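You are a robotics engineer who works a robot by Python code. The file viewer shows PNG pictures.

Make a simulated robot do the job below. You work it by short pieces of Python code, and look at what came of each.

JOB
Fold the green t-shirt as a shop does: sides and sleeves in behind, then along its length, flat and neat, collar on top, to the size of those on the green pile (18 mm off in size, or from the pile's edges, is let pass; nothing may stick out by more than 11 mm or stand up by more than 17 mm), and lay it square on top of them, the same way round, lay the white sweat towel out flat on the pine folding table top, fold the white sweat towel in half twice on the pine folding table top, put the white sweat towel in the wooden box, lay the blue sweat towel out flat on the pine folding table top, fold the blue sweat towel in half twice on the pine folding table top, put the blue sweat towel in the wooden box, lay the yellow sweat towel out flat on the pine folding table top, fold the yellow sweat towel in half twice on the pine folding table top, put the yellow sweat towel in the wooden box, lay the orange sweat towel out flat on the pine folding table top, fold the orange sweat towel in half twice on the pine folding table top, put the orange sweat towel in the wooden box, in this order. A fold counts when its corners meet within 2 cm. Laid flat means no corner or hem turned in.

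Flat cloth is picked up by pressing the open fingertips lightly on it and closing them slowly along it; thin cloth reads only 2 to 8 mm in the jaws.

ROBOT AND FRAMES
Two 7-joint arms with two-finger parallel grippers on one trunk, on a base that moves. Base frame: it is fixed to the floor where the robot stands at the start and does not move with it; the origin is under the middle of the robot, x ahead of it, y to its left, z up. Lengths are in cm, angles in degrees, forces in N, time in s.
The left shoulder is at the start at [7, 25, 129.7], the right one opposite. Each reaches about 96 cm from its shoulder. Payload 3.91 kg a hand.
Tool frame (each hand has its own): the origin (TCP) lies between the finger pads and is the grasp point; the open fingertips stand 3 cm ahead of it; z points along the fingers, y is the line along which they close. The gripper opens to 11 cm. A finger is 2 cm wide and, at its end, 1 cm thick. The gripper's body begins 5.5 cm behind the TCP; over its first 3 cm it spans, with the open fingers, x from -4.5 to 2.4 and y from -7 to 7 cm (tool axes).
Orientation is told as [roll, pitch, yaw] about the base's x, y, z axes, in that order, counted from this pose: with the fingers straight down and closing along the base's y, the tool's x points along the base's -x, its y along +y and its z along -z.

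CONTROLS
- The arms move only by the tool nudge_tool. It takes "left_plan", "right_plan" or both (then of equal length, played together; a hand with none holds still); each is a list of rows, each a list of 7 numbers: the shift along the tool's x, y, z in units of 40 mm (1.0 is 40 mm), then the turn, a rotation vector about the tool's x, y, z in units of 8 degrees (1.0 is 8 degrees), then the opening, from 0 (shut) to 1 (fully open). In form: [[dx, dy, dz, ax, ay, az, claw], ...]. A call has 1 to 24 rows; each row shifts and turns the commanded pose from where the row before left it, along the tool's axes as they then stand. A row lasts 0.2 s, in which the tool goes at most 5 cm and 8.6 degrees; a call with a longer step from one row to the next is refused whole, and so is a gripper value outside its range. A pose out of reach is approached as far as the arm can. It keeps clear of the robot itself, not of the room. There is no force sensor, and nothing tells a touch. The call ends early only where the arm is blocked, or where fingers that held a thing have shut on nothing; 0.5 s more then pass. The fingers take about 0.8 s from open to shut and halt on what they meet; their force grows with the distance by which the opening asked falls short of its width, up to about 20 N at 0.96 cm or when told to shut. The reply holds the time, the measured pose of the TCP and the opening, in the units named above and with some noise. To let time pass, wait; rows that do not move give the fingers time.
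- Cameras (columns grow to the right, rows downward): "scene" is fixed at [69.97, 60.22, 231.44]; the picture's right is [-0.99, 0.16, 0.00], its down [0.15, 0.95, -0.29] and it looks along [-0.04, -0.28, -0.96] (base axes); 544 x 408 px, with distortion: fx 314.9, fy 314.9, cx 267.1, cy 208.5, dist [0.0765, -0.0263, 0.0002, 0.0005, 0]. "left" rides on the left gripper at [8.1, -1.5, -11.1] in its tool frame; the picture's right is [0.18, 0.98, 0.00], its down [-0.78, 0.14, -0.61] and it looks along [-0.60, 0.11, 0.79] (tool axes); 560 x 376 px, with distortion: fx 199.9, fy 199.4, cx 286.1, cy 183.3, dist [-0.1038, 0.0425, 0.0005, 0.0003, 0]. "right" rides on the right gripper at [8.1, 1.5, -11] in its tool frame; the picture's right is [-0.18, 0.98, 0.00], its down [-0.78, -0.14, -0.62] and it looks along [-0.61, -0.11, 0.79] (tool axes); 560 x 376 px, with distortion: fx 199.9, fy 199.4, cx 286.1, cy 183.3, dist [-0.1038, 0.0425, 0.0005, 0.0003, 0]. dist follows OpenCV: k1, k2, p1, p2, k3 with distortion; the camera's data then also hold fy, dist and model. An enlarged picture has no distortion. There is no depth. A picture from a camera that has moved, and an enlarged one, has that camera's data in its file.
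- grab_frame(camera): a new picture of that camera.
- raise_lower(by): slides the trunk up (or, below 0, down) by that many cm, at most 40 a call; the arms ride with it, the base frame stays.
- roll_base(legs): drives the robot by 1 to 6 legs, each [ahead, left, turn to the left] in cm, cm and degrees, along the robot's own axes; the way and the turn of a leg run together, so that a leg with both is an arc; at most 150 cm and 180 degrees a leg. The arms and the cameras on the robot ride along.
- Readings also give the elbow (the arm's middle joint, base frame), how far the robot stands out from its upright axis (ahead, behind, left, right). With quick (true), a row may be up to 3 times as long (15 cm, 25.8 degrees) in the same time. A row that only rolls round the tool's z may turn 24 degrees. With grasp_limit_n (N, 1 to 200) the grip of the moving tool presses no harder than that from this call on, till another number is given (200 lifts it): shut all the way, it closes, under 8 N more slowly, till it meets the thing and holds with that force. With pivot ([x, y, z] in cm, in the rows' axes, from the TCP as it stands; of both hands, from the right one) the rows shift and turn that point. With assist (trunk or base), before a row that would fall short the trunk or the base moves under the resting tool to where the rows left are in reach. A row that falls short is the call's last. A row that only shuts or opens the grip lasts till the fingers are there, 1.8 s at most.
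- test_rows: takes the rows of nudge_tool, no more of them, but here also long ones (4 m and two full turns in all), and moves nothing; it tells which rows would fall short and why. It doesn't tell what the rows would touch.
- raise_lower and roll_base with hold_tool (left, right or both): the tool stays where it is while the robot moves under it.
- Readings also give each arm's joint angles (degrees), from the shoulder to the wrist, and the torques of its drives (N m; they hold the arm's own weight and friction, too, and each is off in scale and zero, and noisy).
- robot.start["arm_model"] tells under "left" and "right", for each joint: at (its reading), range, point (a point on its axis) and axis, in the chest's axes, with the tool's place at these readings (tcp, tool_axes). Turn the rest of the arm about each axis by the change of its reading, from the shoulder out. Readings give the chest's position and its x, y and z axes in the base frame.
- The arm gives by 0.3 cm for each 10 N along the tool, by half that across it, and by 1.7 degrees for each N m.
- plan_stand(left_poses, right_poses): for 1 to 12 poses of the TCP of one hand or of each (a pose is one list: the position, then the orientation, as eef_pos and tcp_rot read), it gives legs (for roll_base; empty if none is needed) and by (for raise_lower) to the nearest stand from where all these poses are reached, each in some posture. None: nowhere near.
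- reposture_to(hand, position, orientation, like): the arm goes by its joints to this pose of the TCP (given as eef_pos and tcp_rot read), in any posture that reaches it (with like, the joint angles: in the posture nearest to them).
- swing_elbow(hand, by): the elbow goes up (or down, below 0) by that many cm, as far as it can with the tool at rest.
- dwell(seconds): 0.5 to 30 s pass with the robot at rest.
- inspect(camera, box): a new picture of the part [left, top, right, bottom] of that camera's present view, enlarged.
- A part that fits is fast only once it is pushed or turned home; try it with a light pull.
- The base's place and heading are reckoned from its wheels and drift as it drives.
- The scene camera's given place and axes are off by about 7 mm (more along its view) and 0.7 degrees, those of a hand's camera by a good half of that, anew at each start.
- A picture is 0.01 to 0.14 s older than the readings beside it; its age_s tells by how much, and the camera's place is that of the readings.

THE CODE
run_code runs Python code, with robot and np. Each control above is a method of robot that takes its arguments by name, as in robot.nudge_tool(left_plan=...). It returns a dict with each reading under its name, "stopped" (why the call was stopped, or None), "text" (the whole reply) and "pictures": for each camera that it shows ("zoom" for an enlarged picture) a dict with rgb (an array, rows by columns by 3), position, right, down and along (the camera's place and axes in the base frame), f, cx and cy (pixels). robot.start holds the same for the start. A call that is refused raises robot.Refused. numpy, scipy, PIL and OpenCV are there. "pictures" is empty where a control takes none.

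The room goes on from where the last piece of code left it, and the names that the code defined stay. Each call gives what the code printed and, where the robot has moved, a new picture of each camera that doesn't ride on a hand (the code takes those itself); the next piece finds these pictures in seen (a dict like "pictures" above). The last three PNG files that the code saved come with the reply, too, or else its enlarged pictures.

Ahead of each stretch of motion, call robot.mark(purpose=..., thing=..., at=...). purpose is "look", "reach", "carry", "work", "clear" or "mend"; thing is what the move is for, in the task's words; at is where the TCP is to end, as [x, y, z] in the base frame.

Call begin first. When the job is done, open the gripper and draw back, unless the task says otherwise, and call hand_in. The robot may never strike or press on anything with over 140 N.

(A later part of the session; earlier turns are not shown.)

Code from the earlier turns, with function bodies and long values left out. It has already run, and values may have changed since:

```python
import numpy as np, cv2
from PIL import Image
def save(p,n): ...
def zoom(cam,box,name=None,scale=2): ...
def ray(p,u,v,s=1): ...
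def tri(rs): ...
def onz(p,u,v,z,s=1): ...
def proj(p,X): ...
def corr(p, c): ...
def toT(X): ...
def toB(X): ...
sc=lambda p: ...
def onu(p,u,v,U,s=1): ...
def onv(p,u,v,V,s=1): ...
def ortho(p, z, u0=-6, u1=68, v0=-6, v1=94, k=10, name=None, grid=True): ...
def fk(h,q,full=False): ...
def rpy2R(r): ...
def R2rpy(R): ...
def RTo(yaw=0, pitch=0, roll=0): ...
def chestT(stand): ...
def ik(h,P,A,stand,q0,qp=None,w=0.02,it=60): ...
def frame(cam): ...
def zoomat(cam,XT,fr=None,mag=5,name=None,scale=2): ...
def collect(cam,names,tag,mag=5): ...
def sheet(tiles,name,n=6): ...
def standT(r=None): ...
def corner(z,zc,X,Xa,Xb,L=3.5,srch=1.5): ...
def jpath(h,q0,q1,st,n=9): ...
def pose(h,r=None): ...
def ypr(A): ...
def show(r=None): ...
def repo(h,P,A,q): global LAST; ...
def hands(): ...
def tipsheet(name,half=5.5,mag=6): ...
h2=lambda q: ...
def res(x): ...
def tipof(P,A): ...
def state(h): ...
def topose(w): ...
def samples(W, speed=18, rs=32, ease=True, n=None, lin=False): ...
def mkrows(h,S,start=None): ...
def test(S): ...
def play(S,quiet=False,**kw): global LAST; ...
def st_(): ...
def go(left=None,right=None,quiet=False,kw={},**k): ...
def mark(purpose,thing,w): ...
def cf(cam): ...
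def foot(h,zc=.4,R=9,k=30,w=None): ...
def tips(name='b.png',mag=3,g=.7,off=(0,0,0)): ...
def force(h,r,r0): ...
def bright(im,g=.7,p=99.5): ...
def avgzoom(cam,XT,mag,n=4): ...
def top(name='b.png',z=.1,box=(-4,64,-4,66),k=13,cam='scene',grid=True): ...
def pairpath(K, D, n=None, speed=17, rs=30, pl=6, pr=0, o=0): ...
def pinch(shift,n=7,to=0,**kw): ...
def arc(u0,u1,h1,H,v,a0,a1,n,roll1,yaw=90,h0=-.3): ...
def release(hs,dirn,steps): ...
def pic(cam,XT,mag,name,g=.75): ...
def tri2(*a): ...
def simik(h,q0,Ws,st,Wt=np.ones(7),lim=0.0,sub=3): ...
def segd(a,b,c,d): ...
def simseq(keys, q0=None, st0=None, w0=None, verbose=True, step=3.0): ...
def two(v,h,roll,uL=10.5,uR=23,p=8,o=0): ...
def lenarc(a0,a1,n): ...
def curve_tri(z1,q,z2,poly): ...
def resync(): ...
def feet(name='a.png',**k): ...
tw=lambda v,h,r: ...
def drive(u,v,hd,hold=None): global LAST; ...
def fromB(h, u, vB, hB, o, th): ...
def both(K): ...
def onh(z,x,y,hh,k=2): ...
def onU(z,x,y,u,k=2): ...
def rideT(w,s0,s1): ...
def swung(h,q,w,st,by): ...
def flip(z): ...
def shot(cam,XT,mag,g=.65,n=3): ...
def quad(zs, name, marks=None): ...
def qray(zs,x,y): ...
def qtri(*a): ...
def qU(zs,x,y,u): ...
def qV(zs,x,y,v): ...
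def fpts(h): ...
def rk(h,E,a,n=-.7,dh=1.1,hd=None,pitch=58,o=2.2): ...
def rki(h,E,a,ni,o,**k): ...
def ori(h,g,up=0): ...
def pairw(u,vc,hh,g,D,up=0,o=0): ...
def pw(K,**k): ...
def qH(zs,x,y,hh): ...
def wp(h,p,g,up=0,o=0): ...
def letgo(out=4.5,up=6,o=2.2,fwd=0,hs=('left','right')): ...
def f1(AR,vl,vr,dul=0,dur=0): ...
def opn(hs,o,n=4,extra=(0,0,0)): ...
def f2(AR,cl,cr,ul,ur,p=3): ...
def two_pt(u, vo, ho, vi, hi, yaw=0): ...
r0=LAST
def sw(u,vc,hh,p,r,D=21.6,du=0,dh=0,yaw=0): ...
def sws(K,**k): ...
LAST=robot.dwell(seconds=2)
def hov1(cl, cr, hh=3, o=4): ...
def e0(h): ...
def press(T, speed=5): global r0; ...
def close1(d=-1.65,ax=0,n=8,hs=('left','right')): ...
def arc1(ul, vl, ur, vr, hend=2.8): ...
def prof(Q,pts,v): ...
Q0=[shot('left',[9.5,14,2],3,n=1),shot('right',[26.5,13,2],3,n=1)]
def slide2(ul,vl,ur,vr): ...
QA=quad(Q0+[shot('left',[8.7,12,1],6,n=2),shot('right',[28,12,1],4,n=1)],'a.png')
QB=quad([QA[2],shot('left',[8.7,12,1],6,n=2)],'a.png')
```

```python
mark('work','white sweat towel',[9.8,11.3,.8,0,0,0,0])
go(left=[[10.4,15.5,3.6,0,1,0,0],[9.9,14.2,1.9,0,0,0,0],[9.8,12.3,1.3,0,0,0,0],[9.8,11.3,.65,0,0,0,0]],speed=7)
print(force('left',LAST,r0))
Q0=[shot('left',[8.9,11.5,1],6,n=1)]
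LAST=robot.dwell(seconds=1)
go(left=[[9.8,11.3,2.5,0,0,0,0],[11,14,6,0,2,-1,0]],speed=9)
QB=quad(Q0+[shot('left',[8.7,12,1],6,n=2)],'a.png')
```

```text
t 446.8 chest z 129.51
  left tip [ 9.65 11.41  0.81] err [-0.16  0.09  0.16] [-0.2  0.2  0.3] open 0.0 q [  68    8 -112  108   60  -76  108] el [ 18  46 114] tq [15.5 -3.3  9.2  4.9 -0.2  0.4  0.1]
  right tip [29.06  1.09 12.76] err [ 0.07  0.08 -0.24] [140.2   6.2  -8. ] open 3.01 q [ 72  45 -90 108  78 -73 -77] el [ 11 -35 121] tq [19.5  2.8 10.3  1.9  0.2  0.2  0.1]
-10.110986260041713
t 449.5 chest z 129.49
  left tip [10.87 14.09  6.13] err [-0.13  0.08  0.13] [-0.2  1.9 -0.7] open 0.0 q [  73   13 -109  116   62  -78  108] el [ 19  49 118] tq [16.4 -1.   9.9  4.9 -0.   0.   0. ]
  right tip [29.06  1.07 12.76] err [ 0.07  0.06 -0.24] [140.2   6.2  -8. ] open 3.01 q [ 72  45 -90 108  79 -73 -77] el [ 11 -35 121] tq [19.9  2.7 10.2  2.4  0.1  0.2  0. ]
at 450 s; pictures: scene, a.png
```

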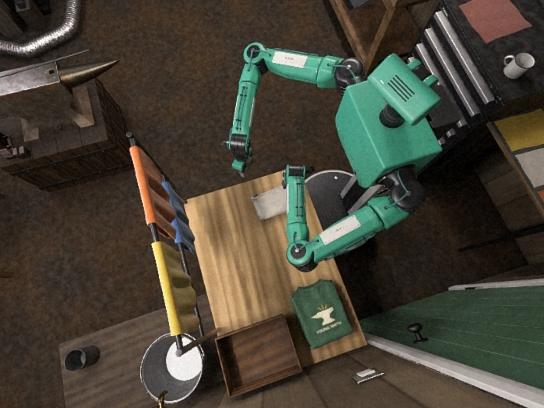

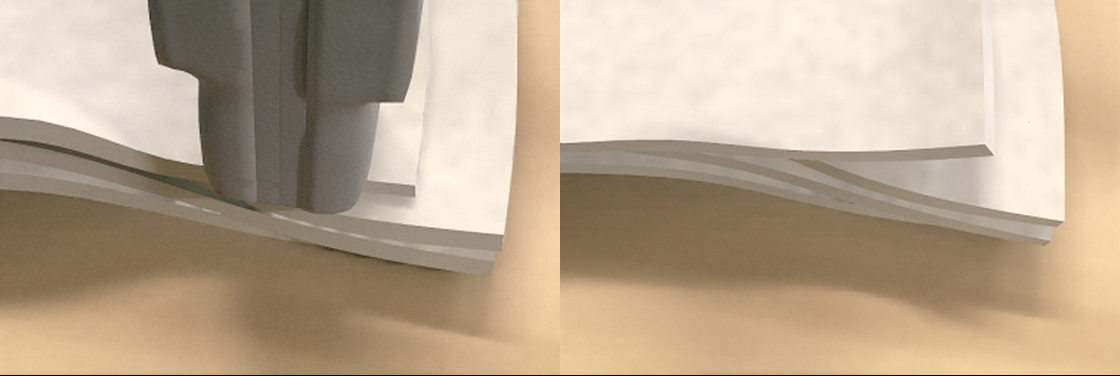

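```python
top('b.png',z=0,box=(-4,66,-4,92),k=10);
Image.fromarray(frame('scene')['rgb']).resize((1088,816),Image.LANCZOS).save('a.png')
```

```text
at 450 s; pictures: b.png, a.png
```

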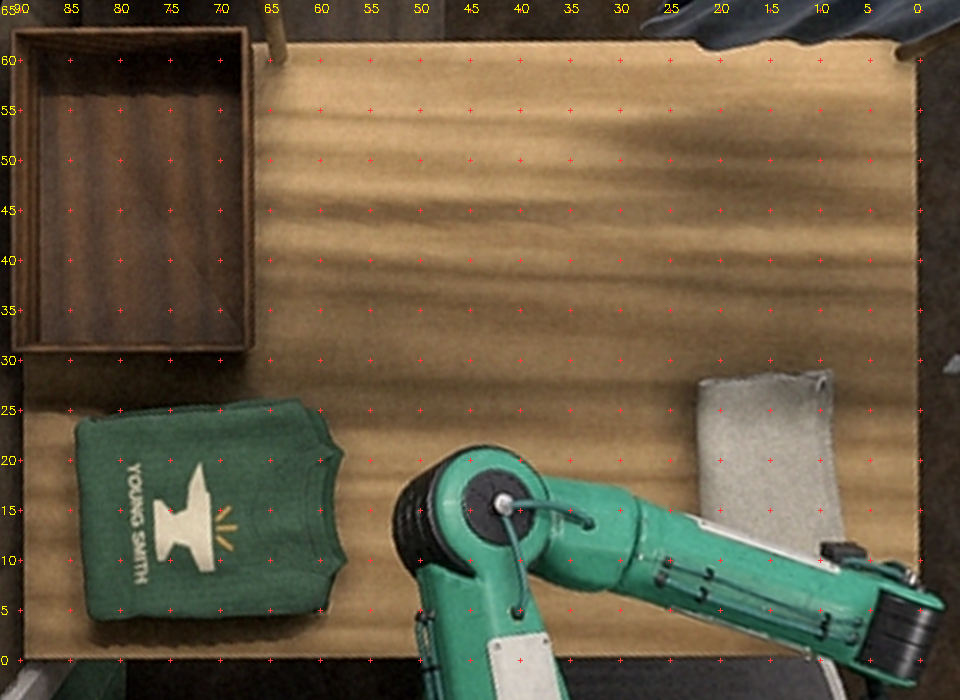

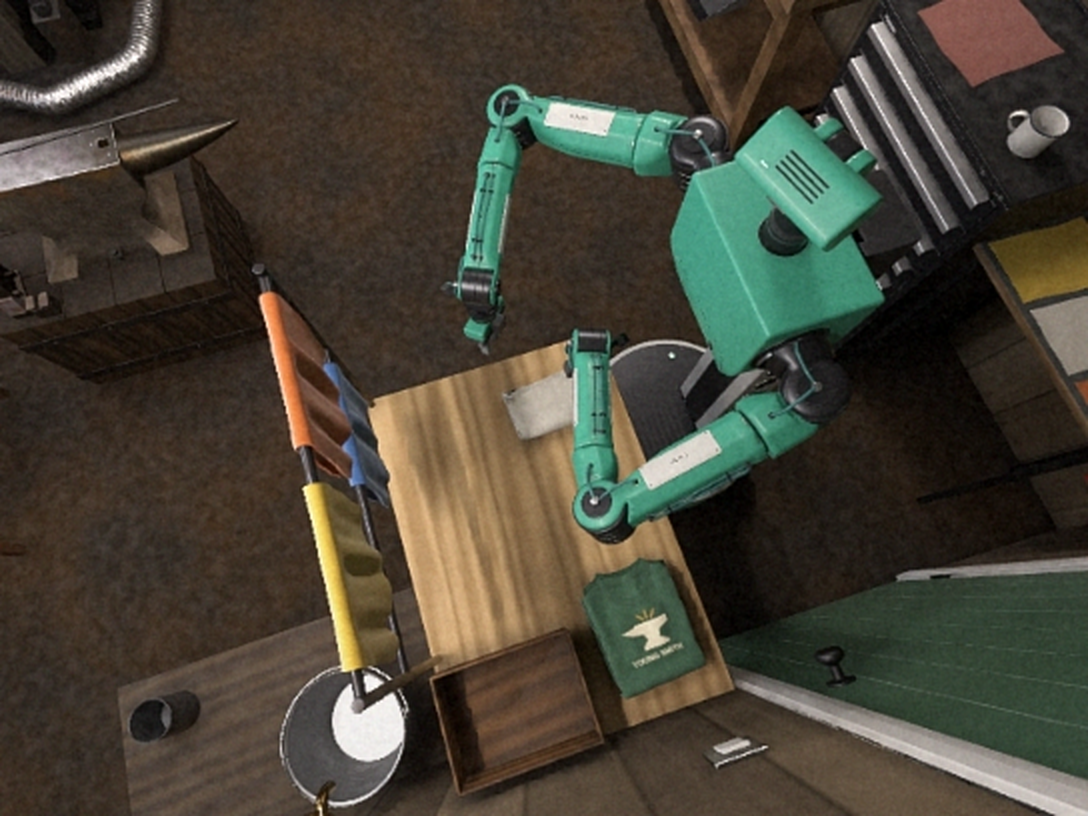

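```python
Q=quad([shot('left',[9,10.5,1],4),shot('right',[9,10.5,1],6),shot('left',[18,15,1],1.6),shot('right',[20,14,1],1.8)],'a.png')
print(state('left').round(1),state('right').round(1))
```

```text
[11. 14.  6.  0.  2. -1.  0.] [ 29.   1.  13. 140.   6.  -8.   3.]
at 450 s; pictures: a.png
```

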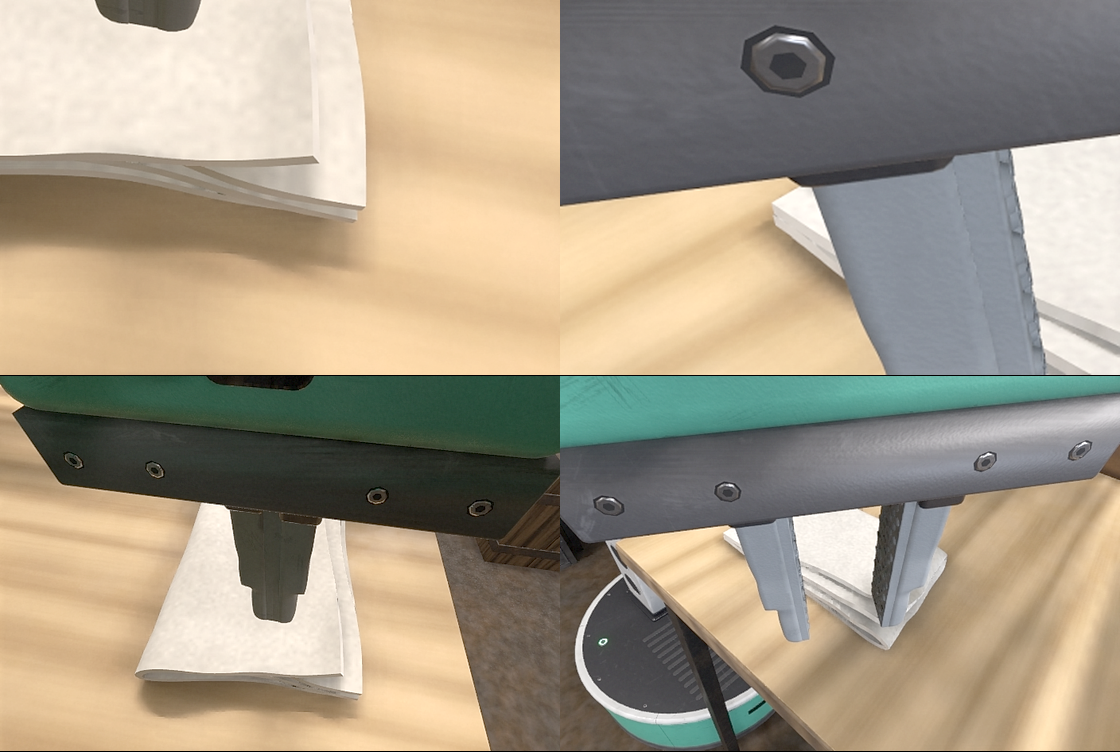

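```python
for nm,px,hs in(('L1',(357,218),(-.3,0)),('L2',(360,210),(.3,.5)),('L3',(363,206),(.7,1.1)),('L4',(318,160),(1.5,2,2.5,2.8))):
    print(nm,[qH(Q,*px,h).tolist() for h in hs])
print('R view',[qH(Q,775,220,-.3),qH(Q,773,202,1)])
print(qtri((Q,(357,220)),(Q,(775,222))),qtri((Q,(363,205)),(Q,(773,201))))
Q2=quad([shot('left',[8.5,10,1],6,g=1.3),shot('left',[8.5,15,1],5,g=1.3),shot('left',[8.5,20,1],5,g=1.3),shot('right',[27,10,1],4,g=1.3)],'a.png')
```

```text
L1 [[8.83, 8.1, -0.3], [8.74, 8.17, 0.0]]
L2 [[8.85, 8.16, 0.3], [8.79, 8.21, 0.5]]
L3 [[8.83, 8.19, 0.7], [8.7, 8.28, 1.1]]
L4 [[9.47, 9.49, 1.5], [9.27, 9.58, 2.0], [9.08, 9.67, 2.5], [8.97, 9.73, 2.8]]
R view [array([ 7.6 ,  8.69, -0.3 ]), array([8.18, 8.37, 1.  ])]
(array([8.5 , 8.21, 0.46]), array([0.07, 0.07])) (array([8.58, 8.26, 1.36]), array([0.11, 0.11]))
at 450 s; pictures: a.png
```

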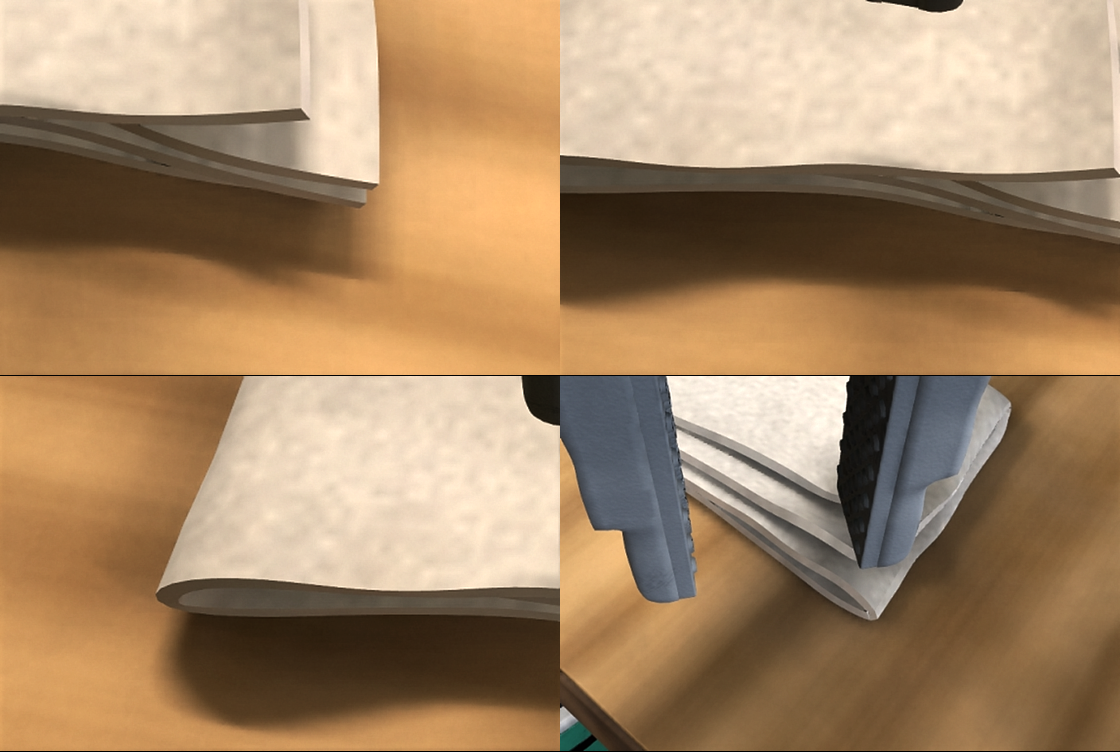

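```python
print('nose near end',qH(Q2,157,595,.9),' nose far', qH(Q,203,505,1.2),qH(Q,170,585,1.1))
ortho_im=top('b.png',z=12.3,box=(26,66,60,92),k=20)
q,wst=simseq([('hover',[18.6,21.3,4,0,8,-17,4],None,None),('lift',[24,27,20,0,8,-17,0],None,None),('mid',[40,55,27,0,8,-17,0],None,None),('over',[45,72.7,26,0,8,-20,0],None,None),('touch',[45,72.7,12,0,8,-20,0],None,None),('end',[45,79.6,2.6,0,8,-5,0],None,None),('out',[44,77,20,0,8,0,0],None,None)])
```

```text
nose near end [ 7.26 22.3   0.9 ]  nose far [23.42 23.25  1.2 ] [14.  22.7  1.1]
hover    err  0.0 gap  27 Lelv  62 L [  72   33 -110  117   52  -55   94] [ 14  62 118] R [ 72  45 -90 107  79 -73 -77] [ 11 -35 121]
lift     err  0.0 gap  35 Lelv  68 L [  90   44 -103  122   78  -60   79] [ 12  68 129] R [ 72  45 -90 107  79 -73 -77] [ 11 -35 121]
mid      err  0.0 gap  40 Lelv  76 L [ 95  61 -99  87 105 -71  22] [  3  76 131] R [ 72  45 -90 107  79 -73 -77] [ 11 -35 121]
over     err  0.0 gap  69 Lelv  76 L [ 90  56 -96  50 115 -81 -10] [  6  74 130] R [ 72  45 -90 107  79 -73 -77] [ 11 -35 121]
touch    err  0.0 gap  78 Lelv  74 L [ 77  52 -96  42 119 -71 -19] [  8  72 123] R [ 72  45 -90 107  79 -73 -77] [ 11 -35 121]
end      err  0.0 gap  73 Lelv  72 L [ 70  43 -99  25 114 -62 -24] [ 10  68 119] R [ 72  45 -90 107  79 -73 -77] [ 11 -35 121]
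out      err  0.0 gap  76 Lelv  75 L [  92   58 -107   59   99  -70    0] [  5  75 130] R [ 72  45 -90 107  79 -73 -77] [ 11 -35 121]
at 450 s; pictures: b.png
```

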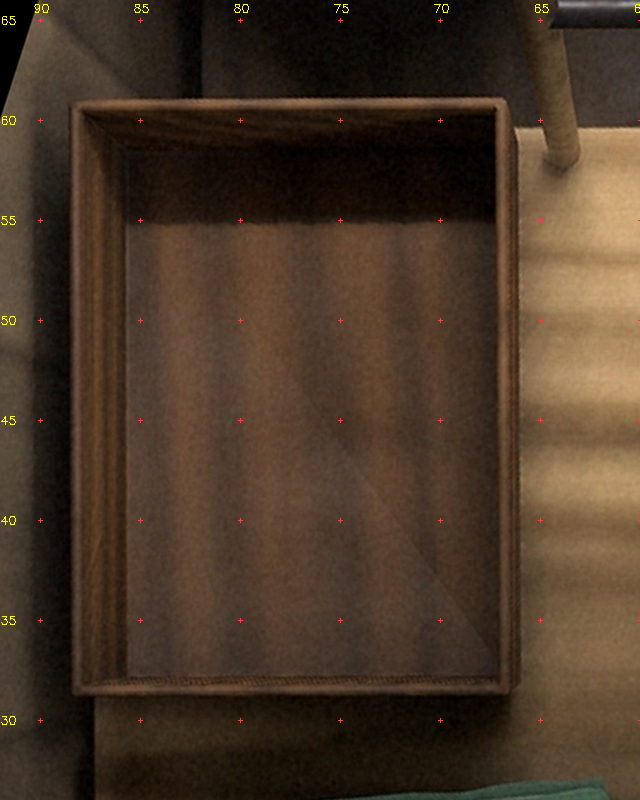

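```python
w=[18.2,21.0,4.2,0,8,-17,4]
mark('reach','white sweat towel',[18.2,21.05,.5,0,8,-17,4])
go(left=[[15,18,6,0,5,-9,2.5],w],speed=12)
im=foot('left',zc=1.0,R=11,k=30);Image.fromarray(im).save('a.png')
Q=quad([shot('left',[18,21,1],1.8,g=1.2),shot('right',[20,18,1],2,g=1.2)],'b.png',marks=[[18.2,23.25,-.2],[18.2,18.85,2]])
```

```text
t 452.0 chest z 129.55
  left tip [18.14 21.    4.32] err [-0.06  0.    0.12] [ -0.2   8.  -17. ] open 3.89 q [  71   33 -110  118   51  -56   94] el [ 14  63 118] tq [16.1  0.7  9.8  5.2 -0.2  0.4 -0. ]
  right tip [29.06  1.13 12.77] err [ 0.07  0.12 -0.23] [140.2   6.2  -7.9] open 3.01 q [ 72  45 -90 108  78 -73 -77] el [ 11 -35 121] tq [20.1  2.1 10.3  2.6  0.1  0.2 -0. ]
at 452 s; pictures: scene, a.png, b.png
```

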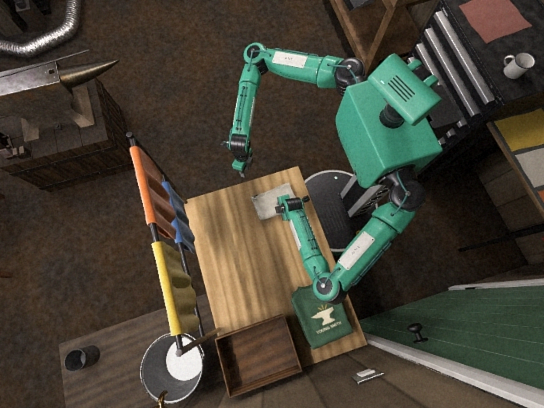

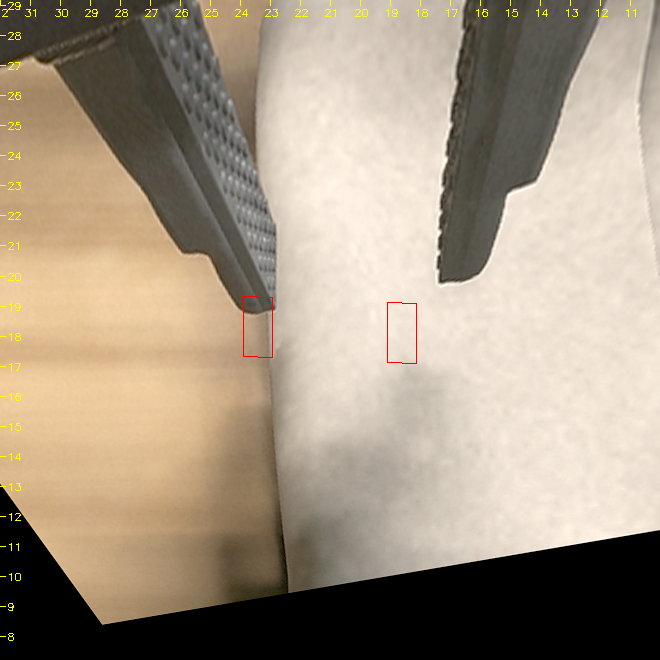

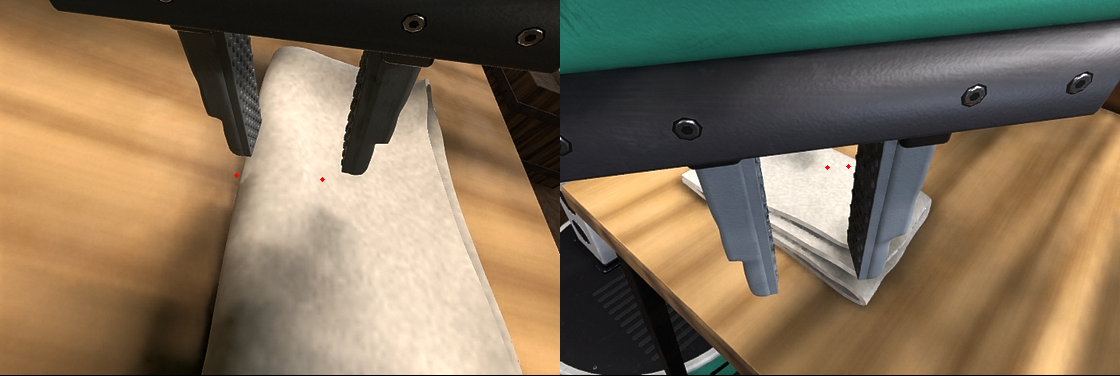

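```python
press({'left':[18.2,21.2,.62,0,8,-17,4]})
def closeP(h='left',t=1.3,n=9,sg=-1,up=.15):
    w=state(h);rows=[]
    for s in np.arange(1,n+1)/n:
        x=w.copy();o=w[6]*(1-s);k=min(1,(w[6]-o)/(w[6]-t));x[1]+=sg*(w[6]-t)/2*.95*k;x[2]+=up*k*k;x[6]=o;rows.append(x)
    play({h:np.array(rows)},quiet=True);print(LAST[h+'_opening'],round(float(force(h,LAST,r0)),1))
Q=quad([shot('left',[18,21,1],2.5,g=1.2),shot('left',[9,15,1],1.6,g=1.2)],'b.png')
```

```text
{'left': (1.6, [18.13, 21.18, 0.51])}
Traceback (most recent call last):
  File "code200", line 8, in <module>
    Q=quad([shot('left',[18,21,1],2.5,g=1.2),shot('left',[9,15,1],1.6,g=1.2)],'b.png')
                                             ~~~~^^^^^^^^^^^^^^^^^^^^^^^^^^^
  File "code108", line 4, in shot
    z=corr(avgzoom(cam,[XT[0],XT[1],ZT+XT[2]],mag,n),CC[cam])
           ~~~~~~~^^^^^^^^^^^^^^^^^^^^^^^^^^^^^^^^^^
  File "code25", line 5, in avgzoom
    fr=frame(cam);zz=[zoomat(cam,XT,fr,mag) for i in range(n)];z=dict(zz[0]);z['rgb']=np.mean([a['rgb'] for a in zz],0).round().astype(np.uint8);return z
                                                                 ~~~~^^^^^^^
TypeError: 'NoneType' object is not iterable
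at 454 s; pictures: scene, 1557_zoom.png, 1558_zoom.png, 1559_zoom.png
```

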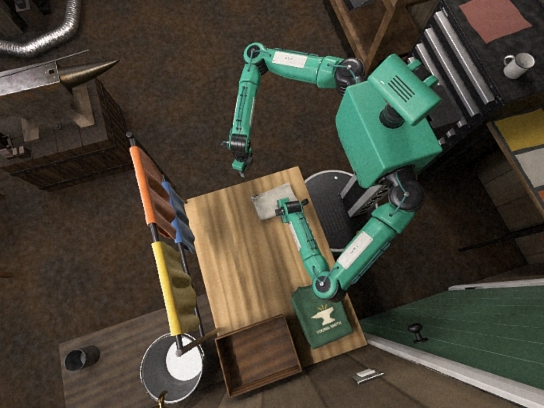

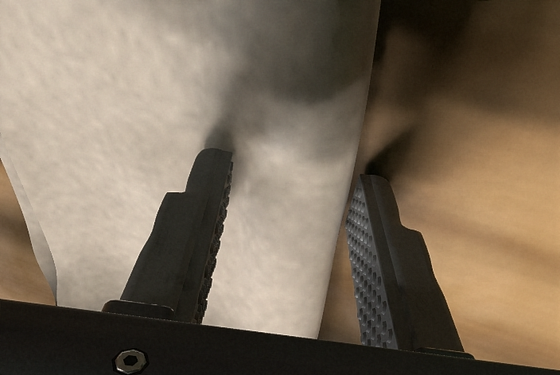

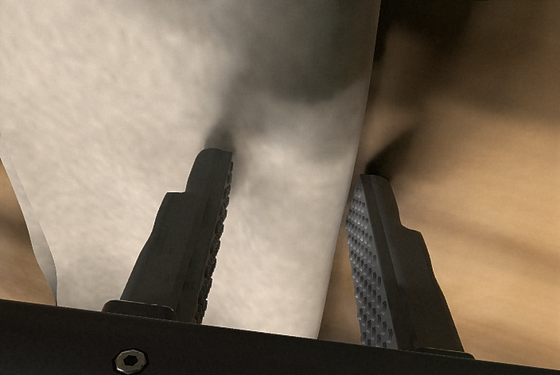

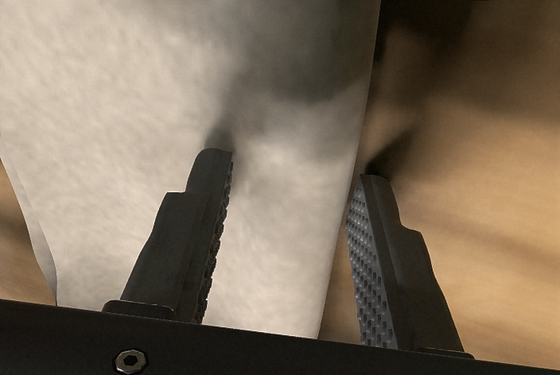

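```python
mark('reach','white sweat towel',[18.2,19.9,.5,0,8,-17,0])
closeP(up=-.12)
Q=quad([shot('left',[18,20,1],2.5,g=1.0),shot('left',[15,19,1],1.3,g=1.0),shot('right',[20,16,1],2.5,g=1.2),shot('scene',[18,16,1],6,g=1)],'b.png')
st_()
```

```text
1.32 6.0
t 456.4 chest z 129.47
  left tip [18.12 19.88  0.6 ] err [-0.12 -0.04  0.36] [ -0.2   7.8 -16.8] open 1.32 q [  68   30 -110  113   48  -54   95] el [ 14  61 116] tq [14.4  0.6  7.4  3.5 -0.3  0.2 -0. ]
  right tip [29.03  1.13 12.78] err [ 0.04  0.13 -0.22] [140.2   6.2  -7.9] open 3.01 q [ 72  45 -90 108  79 -73 -77] el [ 11 -35 121] tq [20.   1.7  9.9  2.2  0.2  0.2 -0. ]
at 456 s; pictures: scene, b.png
```

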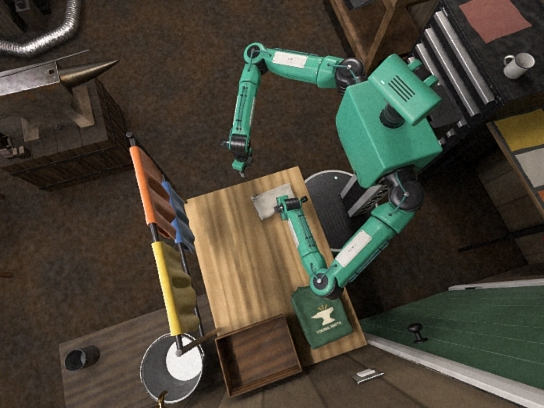

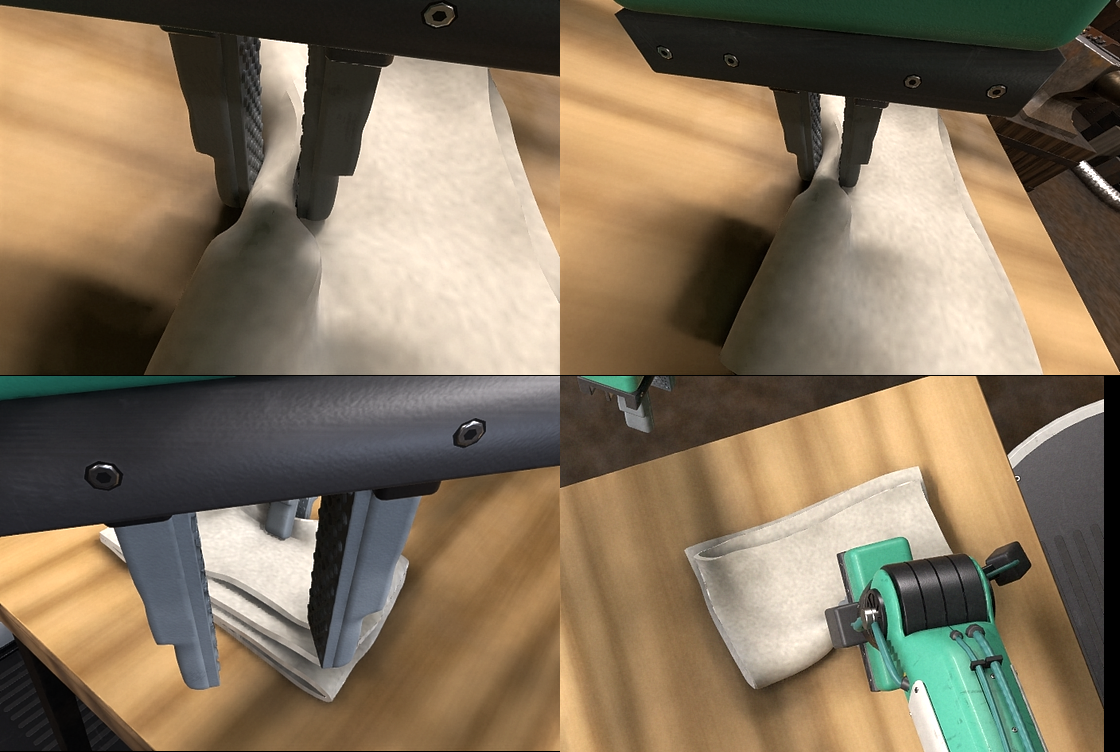

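```python
mark('carry','white sweat towel',[45,79.6,2.6,0,8,-5,0])
go(left=[[18.3,19.6,4,0,8,-17,0],[19,19.5,10,0,8,-15,0],[22,23,17,0,8,-12,0]],speed=11)
LAST=robot.dwell(seconds=1)
Q=quad([shot('left',[20,21,12],1.3,g=.8),shot('scene',[22,22,10],6,g=1)],'b.png')
hands()
```

```text
t 459.1 chest z 129.61
  left tip [21.91 22.99 17.06] err [-0.08 -0.02  0.06] [ -0.1   7.8 -11.9] open 1.28 q [  86   35 -103  122   71  -67   89] el [ 15  64 127] tq [17.2  0.1 10.6  2.4 -0.3  0.3  0.1]
  right tip [29.07  1.11 12.76] err [ 0.08  0.11 -0.24] [140.2   6.2  -7.9] open 3.01 q [ 72  45 -90 108  78 -73 -77] el [ 11 -35 121] tq [19.9  2.5 10.2  2.2  0.1  0.2  0.1]
at 462 s; pictures: scene, b.png, left.png, right.png
```

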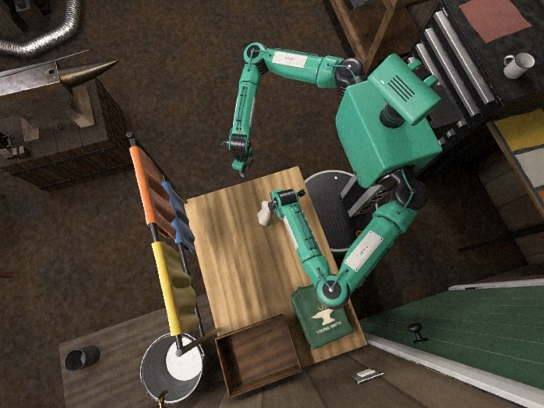

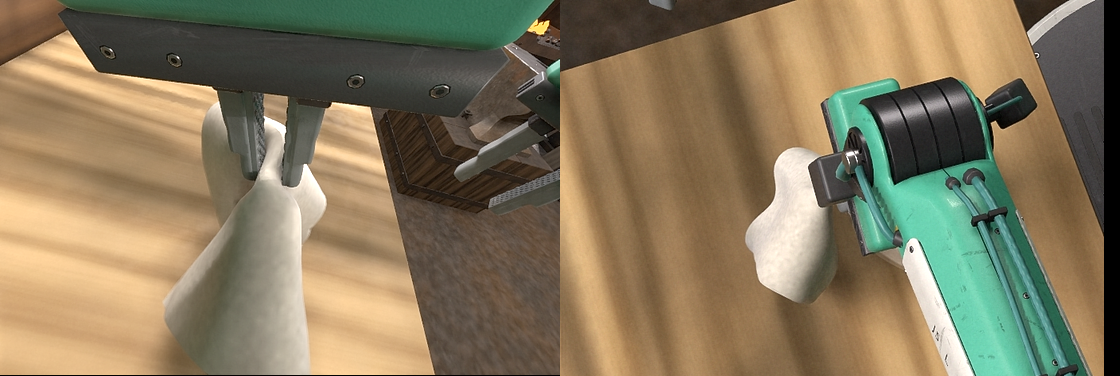

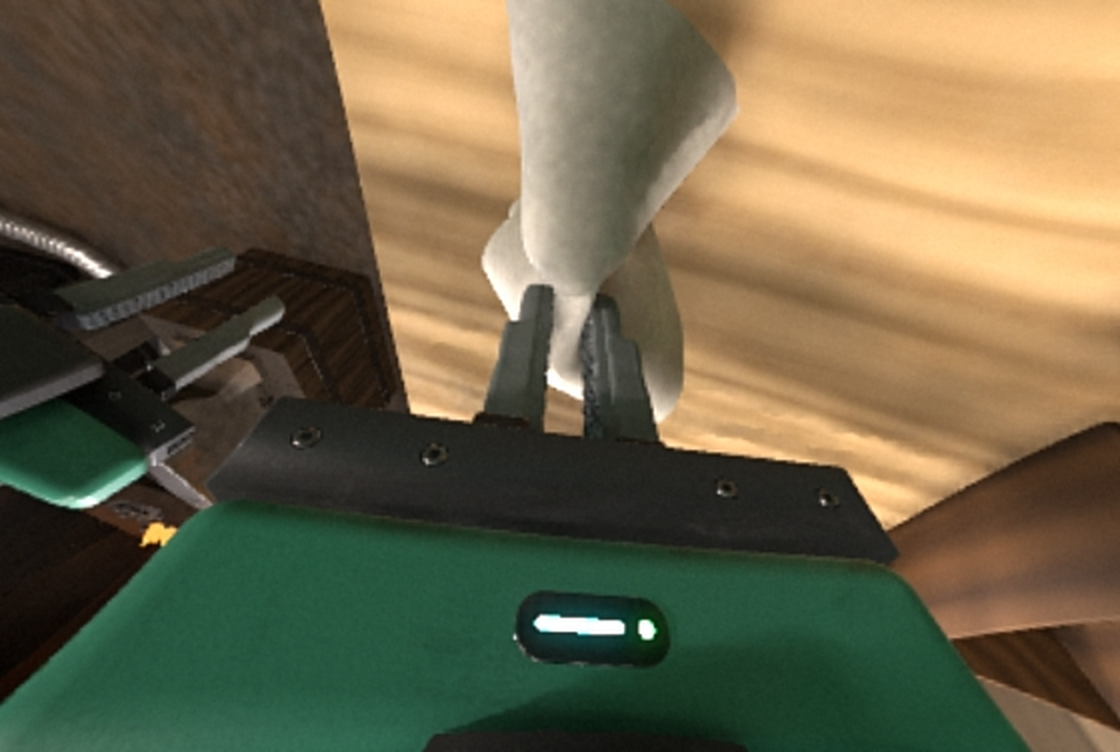

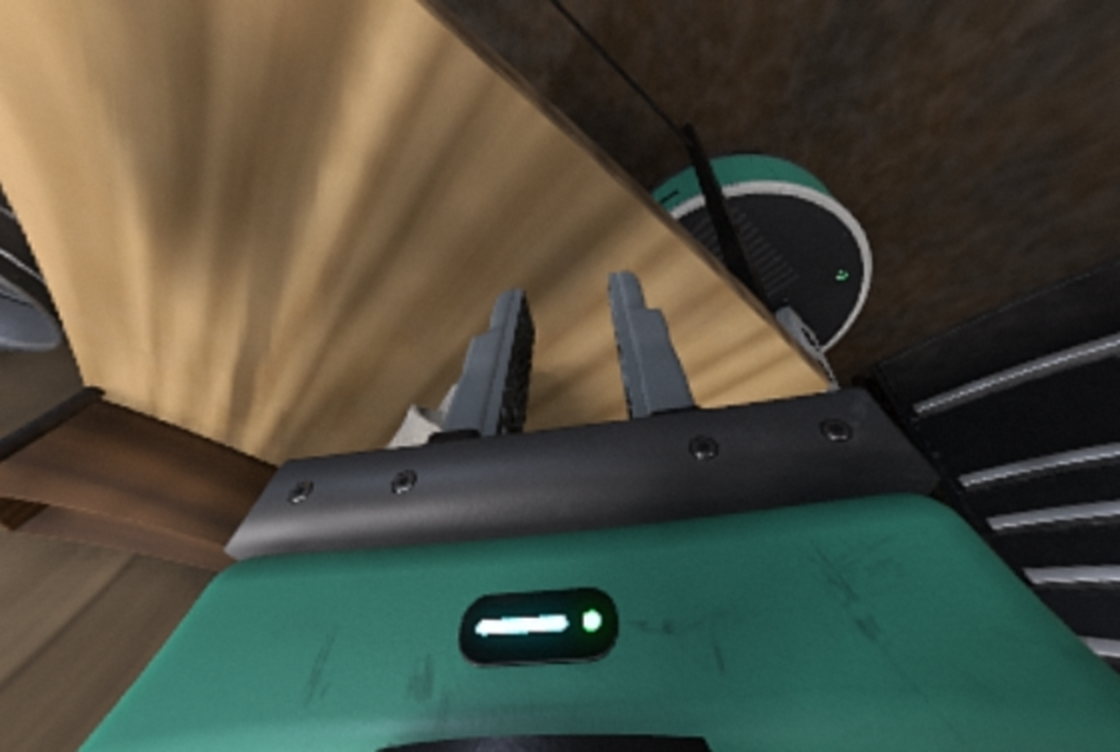

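```python
mark('look','white sweat towel',[33,0,15,80,40,0,3])
go(right=[[33,0,15,80,40,0,3]],speed=12,rs=36)
Q=quad([shot('right',[22,23,10],2,g=.8),shot('scene',[24,24,10],8,g=1)],'b.png')
zr=pic('right',[22,23,10],2.4,'a.png',g=1.)
```

```text
t 464.6 chest z 129.55
  left tip [21.92 22.95 17.05] err [-0.06 -0.06  0.05] [ -0.1   7.8 -11.9] open 1.28 q [  86   35 -103  122   71  -67   89] el [ 15  64 127] tq [17.   0.2 10.3  2.5 -0.3  0.4  0.1]
  right tip [33.12  0.11 14.76] err [ 0.12  0.1  -0.25] [79.7 40.1  0.2] open 3.01 q [ 62  55 -79 102  98 -50 -44] el [  4 -40 118] tq [17.7  6.  10.4  3.2  0.4  0.6  0. ]
at 465 s; pictures: scene, b.png, a.png
```

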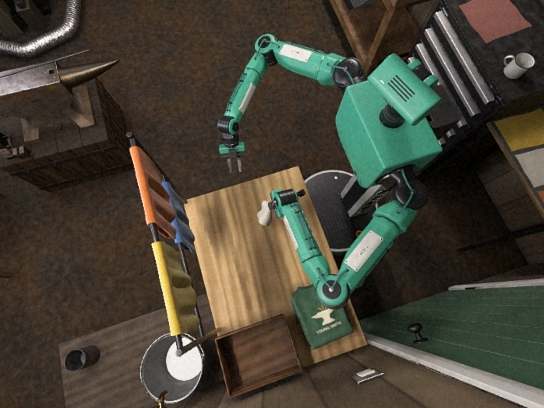

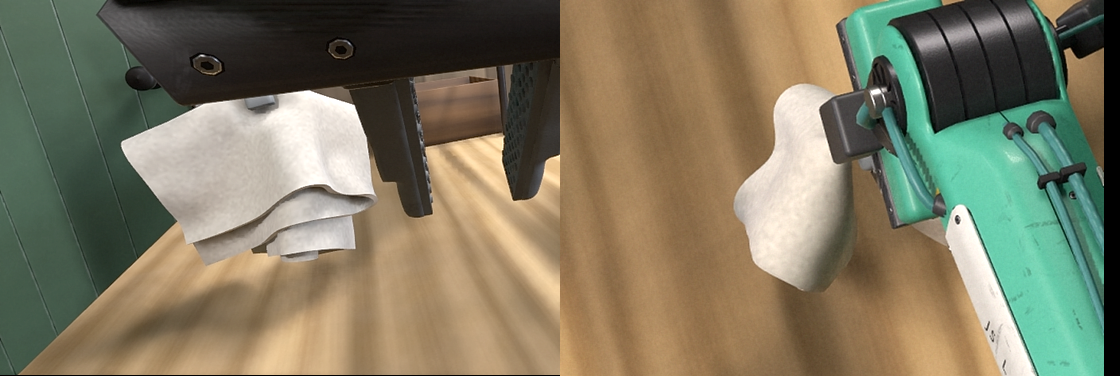

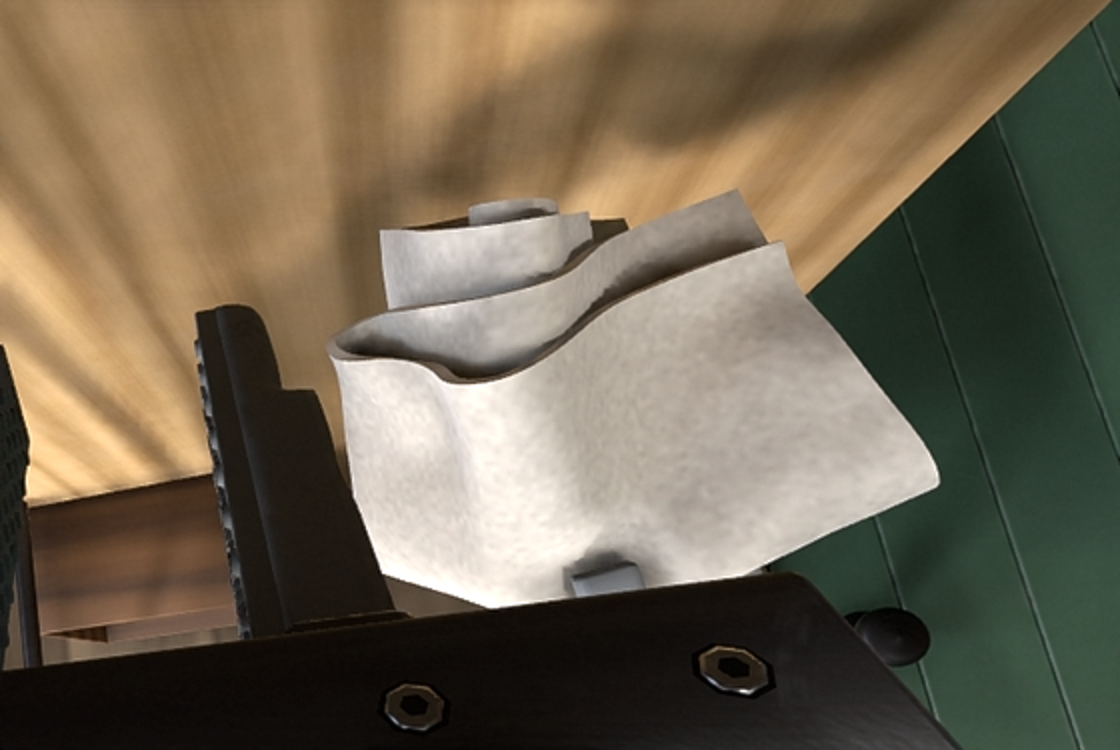

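```python
print('bump',qtri((Q,(315,185)),(Q,(800,86))))
print('far fold-1 nose of L34',qtri((Q,(376,200)),(Q,(736,208))))
for nm,p in(('L4',(186,242)),('L3',(206,265)),('low',(295,262)),('farL12',(355,250)),('nose near',(121,146)),('L2?',(252,252))):
    print(nm,[qV(Q,*p,v).tolist() for v in(19,22,25,28)])
for p in((800,86),(736,208),(805,291),(755,262),(856,240),(945,243)):
    print(p,[qH(Q,*p,h).tolist() for h in(6,10,14)])
```

```text
bump (array([24.44, 16.71, 11.23]), array([0.78, 0.78]))
far fold-1 nose of L34 (array([29.43, 21.38,  7.06]), array([0.26, 0.26]))
L4 [[14.71, 19.0, 8.02], [13.41, 22.0, 6.91], [12.11, 25.0, 5.81], [10.81, 28.0, 4.7]]
L3 [[15.58, 19.0, 5.71], [14.36, 22.0, 4.4], [13.14, 25.0, 3.08], [11.91, 28.0, 1.77]]
low [[22.02, 19.0, 4.02], [21.38, 22.0, 2.55], [20.73, 25.0, 1.08], [20.09, 28.0, -0.38]]
farL12 [[27.05, 19.0, 3.69], [26.86, 22.0, 2.2], [26.67, 25.0, 0.7], [26.47, 28.0, -0.79]]
nose near [[12.54, 19.0, 16.41], [11.05, 22.0, 16.05], [9.55, 25.0, 15.7], [8.06, 28.0, 15.34]]
L2? [[19.02, 19.0, 5.87], [18.1, 22.0, 4.57], [17.19, 25.0, 3.27], [16.28, 28.0, 1.97]]
(800, 86) [[23.16, 14.99, 6.0], [23.54, 16.23, 10.0], [23.92, 17.46, 14.0]]
(736, 208) [[29.11, 21.1, 6.0], [29.33, 22.17, 10.0], [29.54, 23.24, 14.0]]
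(805, 291) [[26.75, 27.18, 6.0], [27.03, 28.08, 10.0], [27.3, 28.99, 14.0]]
(755, 262) [[29.03, 24.6, 6.0], [29.24, 25.57, 10.0], [29.46, 26.55, 14.0]]
(856, 240) [[22.92, 25.15, 6.0], [23.3, 26.11, 10.0], [23.69, 27.06, 14.0]]
(945, 243) [[17.95, 26.93, 6.0], [18.47, 27.84, 10.0], [18.99, 28.75, 14.0]]
at 465 s; pictures: none, as the robot has not moved
```

```python
mark('carry','white sweat towel',[46,80.3,4.3,0,8,-4,0])
go(left=[[33,34,19.5,0,8,-12,0],[44,48,21,0,8,-12,0],[46,57,21,0,8,-12,0]],speed=16)
zs=[shot('left',[44,72,12],1.0,g=.6),shot('scene',[46,66,10],4,g=.8)]
Q=quad(zs,'b.png',marks=[[32,68,12.3],[60.4,68,12.3],[46,68,12.3],[32,88.7,12.3],[46,88.7,12.3],[60.4,88.7,12.3]])
hands()
```

```text
t 468.7 chest z 129.5
  left tip [45.99 56.98 21.15] err [-0.03 -0.02  0.14] [ -0.2   8.4 -12. ] open 1.28 q [ 87  52 -95  74  99 -70  18] el [  7  73 128] tq [20.1  0.6 11.3  0.6  0.   0.3  0.1]
  right tip [33.11  0.19 14.76] err [ 0.12  0.19 -0.24] [79.8 40.   0.2] open 3.01 q [ 62  55 -79 103  98 -50 -44] el [  4 -40 118] tq [18.2  5.4 10.5  2.7  0.4  0.5  0. ]
at 471 s; pictures: scene, b.png, left.png, right.png
```

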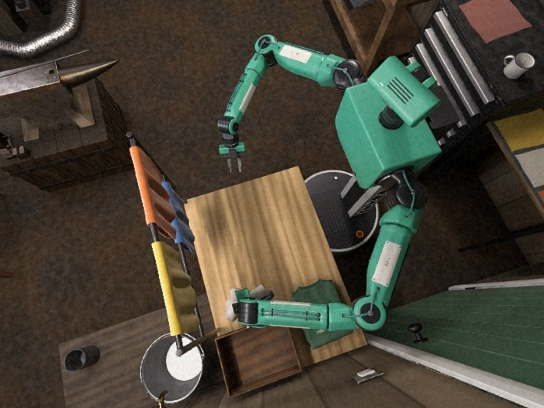

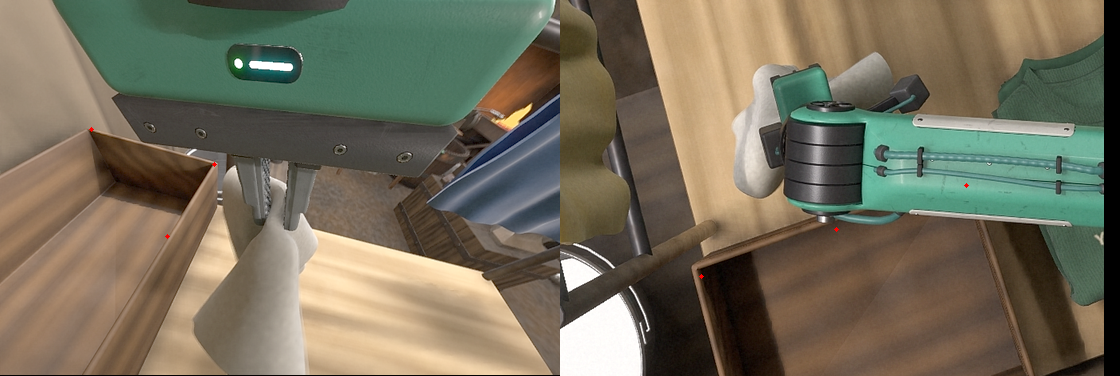

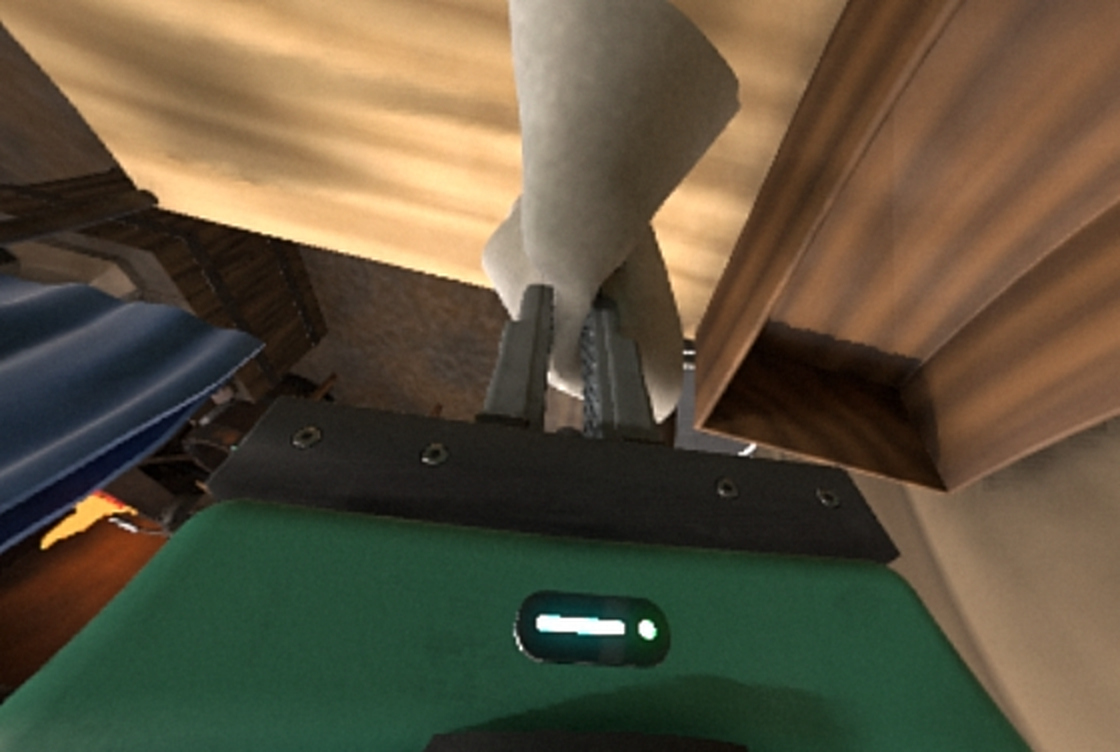

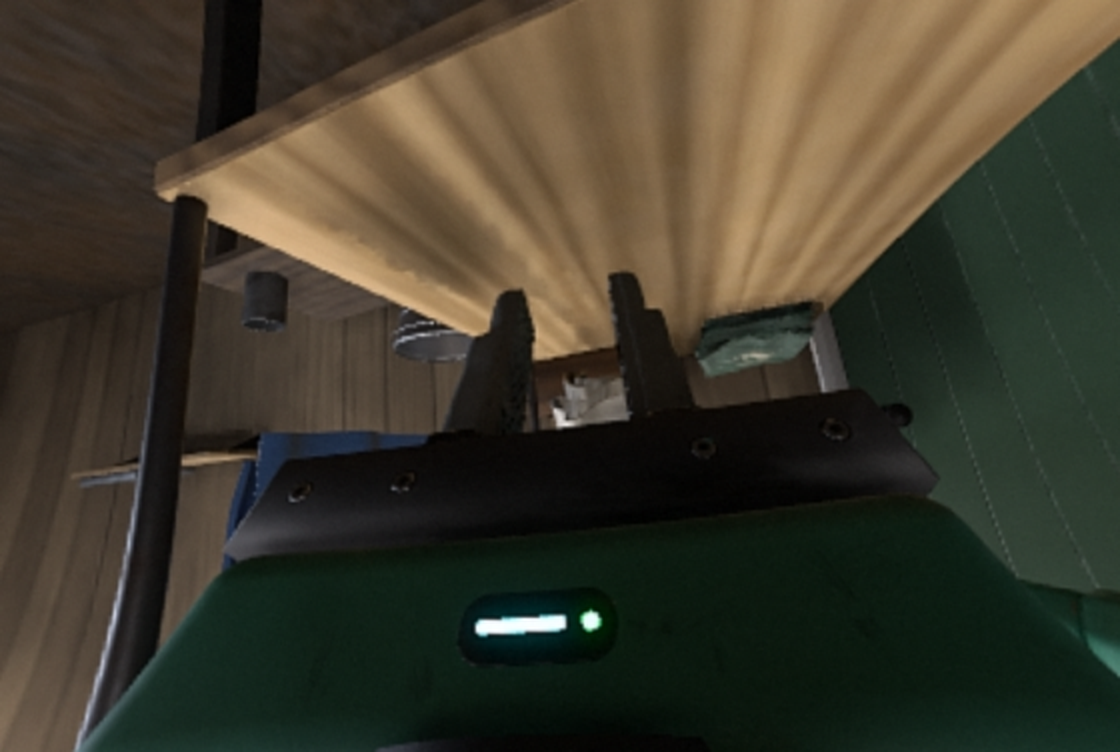

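```python
print([qH(Q,*p,hh).tolist() for p in((179,237),(137,340),(20,170),(92,131),(213,165)) for hh in(12.3,11.9)])
go(left=[[46,65,20.5,0,8,-12,0],[46,70.5,18.5,0,8,-14,0],[46,73.5,15.5,0,8,-15,0]],speed=10)
zs=[shot('left',[44,70,12],1.0,g=.6),shot('scene',[46,68,10],6,g=.8),shot('right',[46,68,12],6,g=.6)]
Q=quad(zs,'b.png')
```

```text
[[46.2, 66.71, 12.3], [46.38, 66.86, 11.9], [36.77, 65.32, 12.3], [36.79, 65.45, 11.9], [49.44, 88.24, 12.3], [49.68, 88.79, 11.9], [59.95, 88.21, 12.3], [60.39, 88.75, 11.9], [59.98, 68.02, 12.3], [60.42, 68.2, 11.9]]
t 473.8 chest z 129.4
  left tip [46.12 73.4  15.67] err [ 0.11 -0.11  0.17] [  0.    8.2 -14.8] open 1.25 q [ 80  53 -92  47 109 -73 -12] el [  7  73 125] tq [19.4  3.9  8.5 -0.2  0.   0.3  0.1]
  right tip [33.12  0.19 14.77] err [ 0.13  0.19 -0.23] [79.8 40.   0.2] open 3.01 q [ 62  55 -79 103  98 -50 -44] el [  4 -40 118] tq [18.2  5.4 10.4  2.2  0.4  0.5  0. ]
at 475 s; pictures: scene, b.png
```

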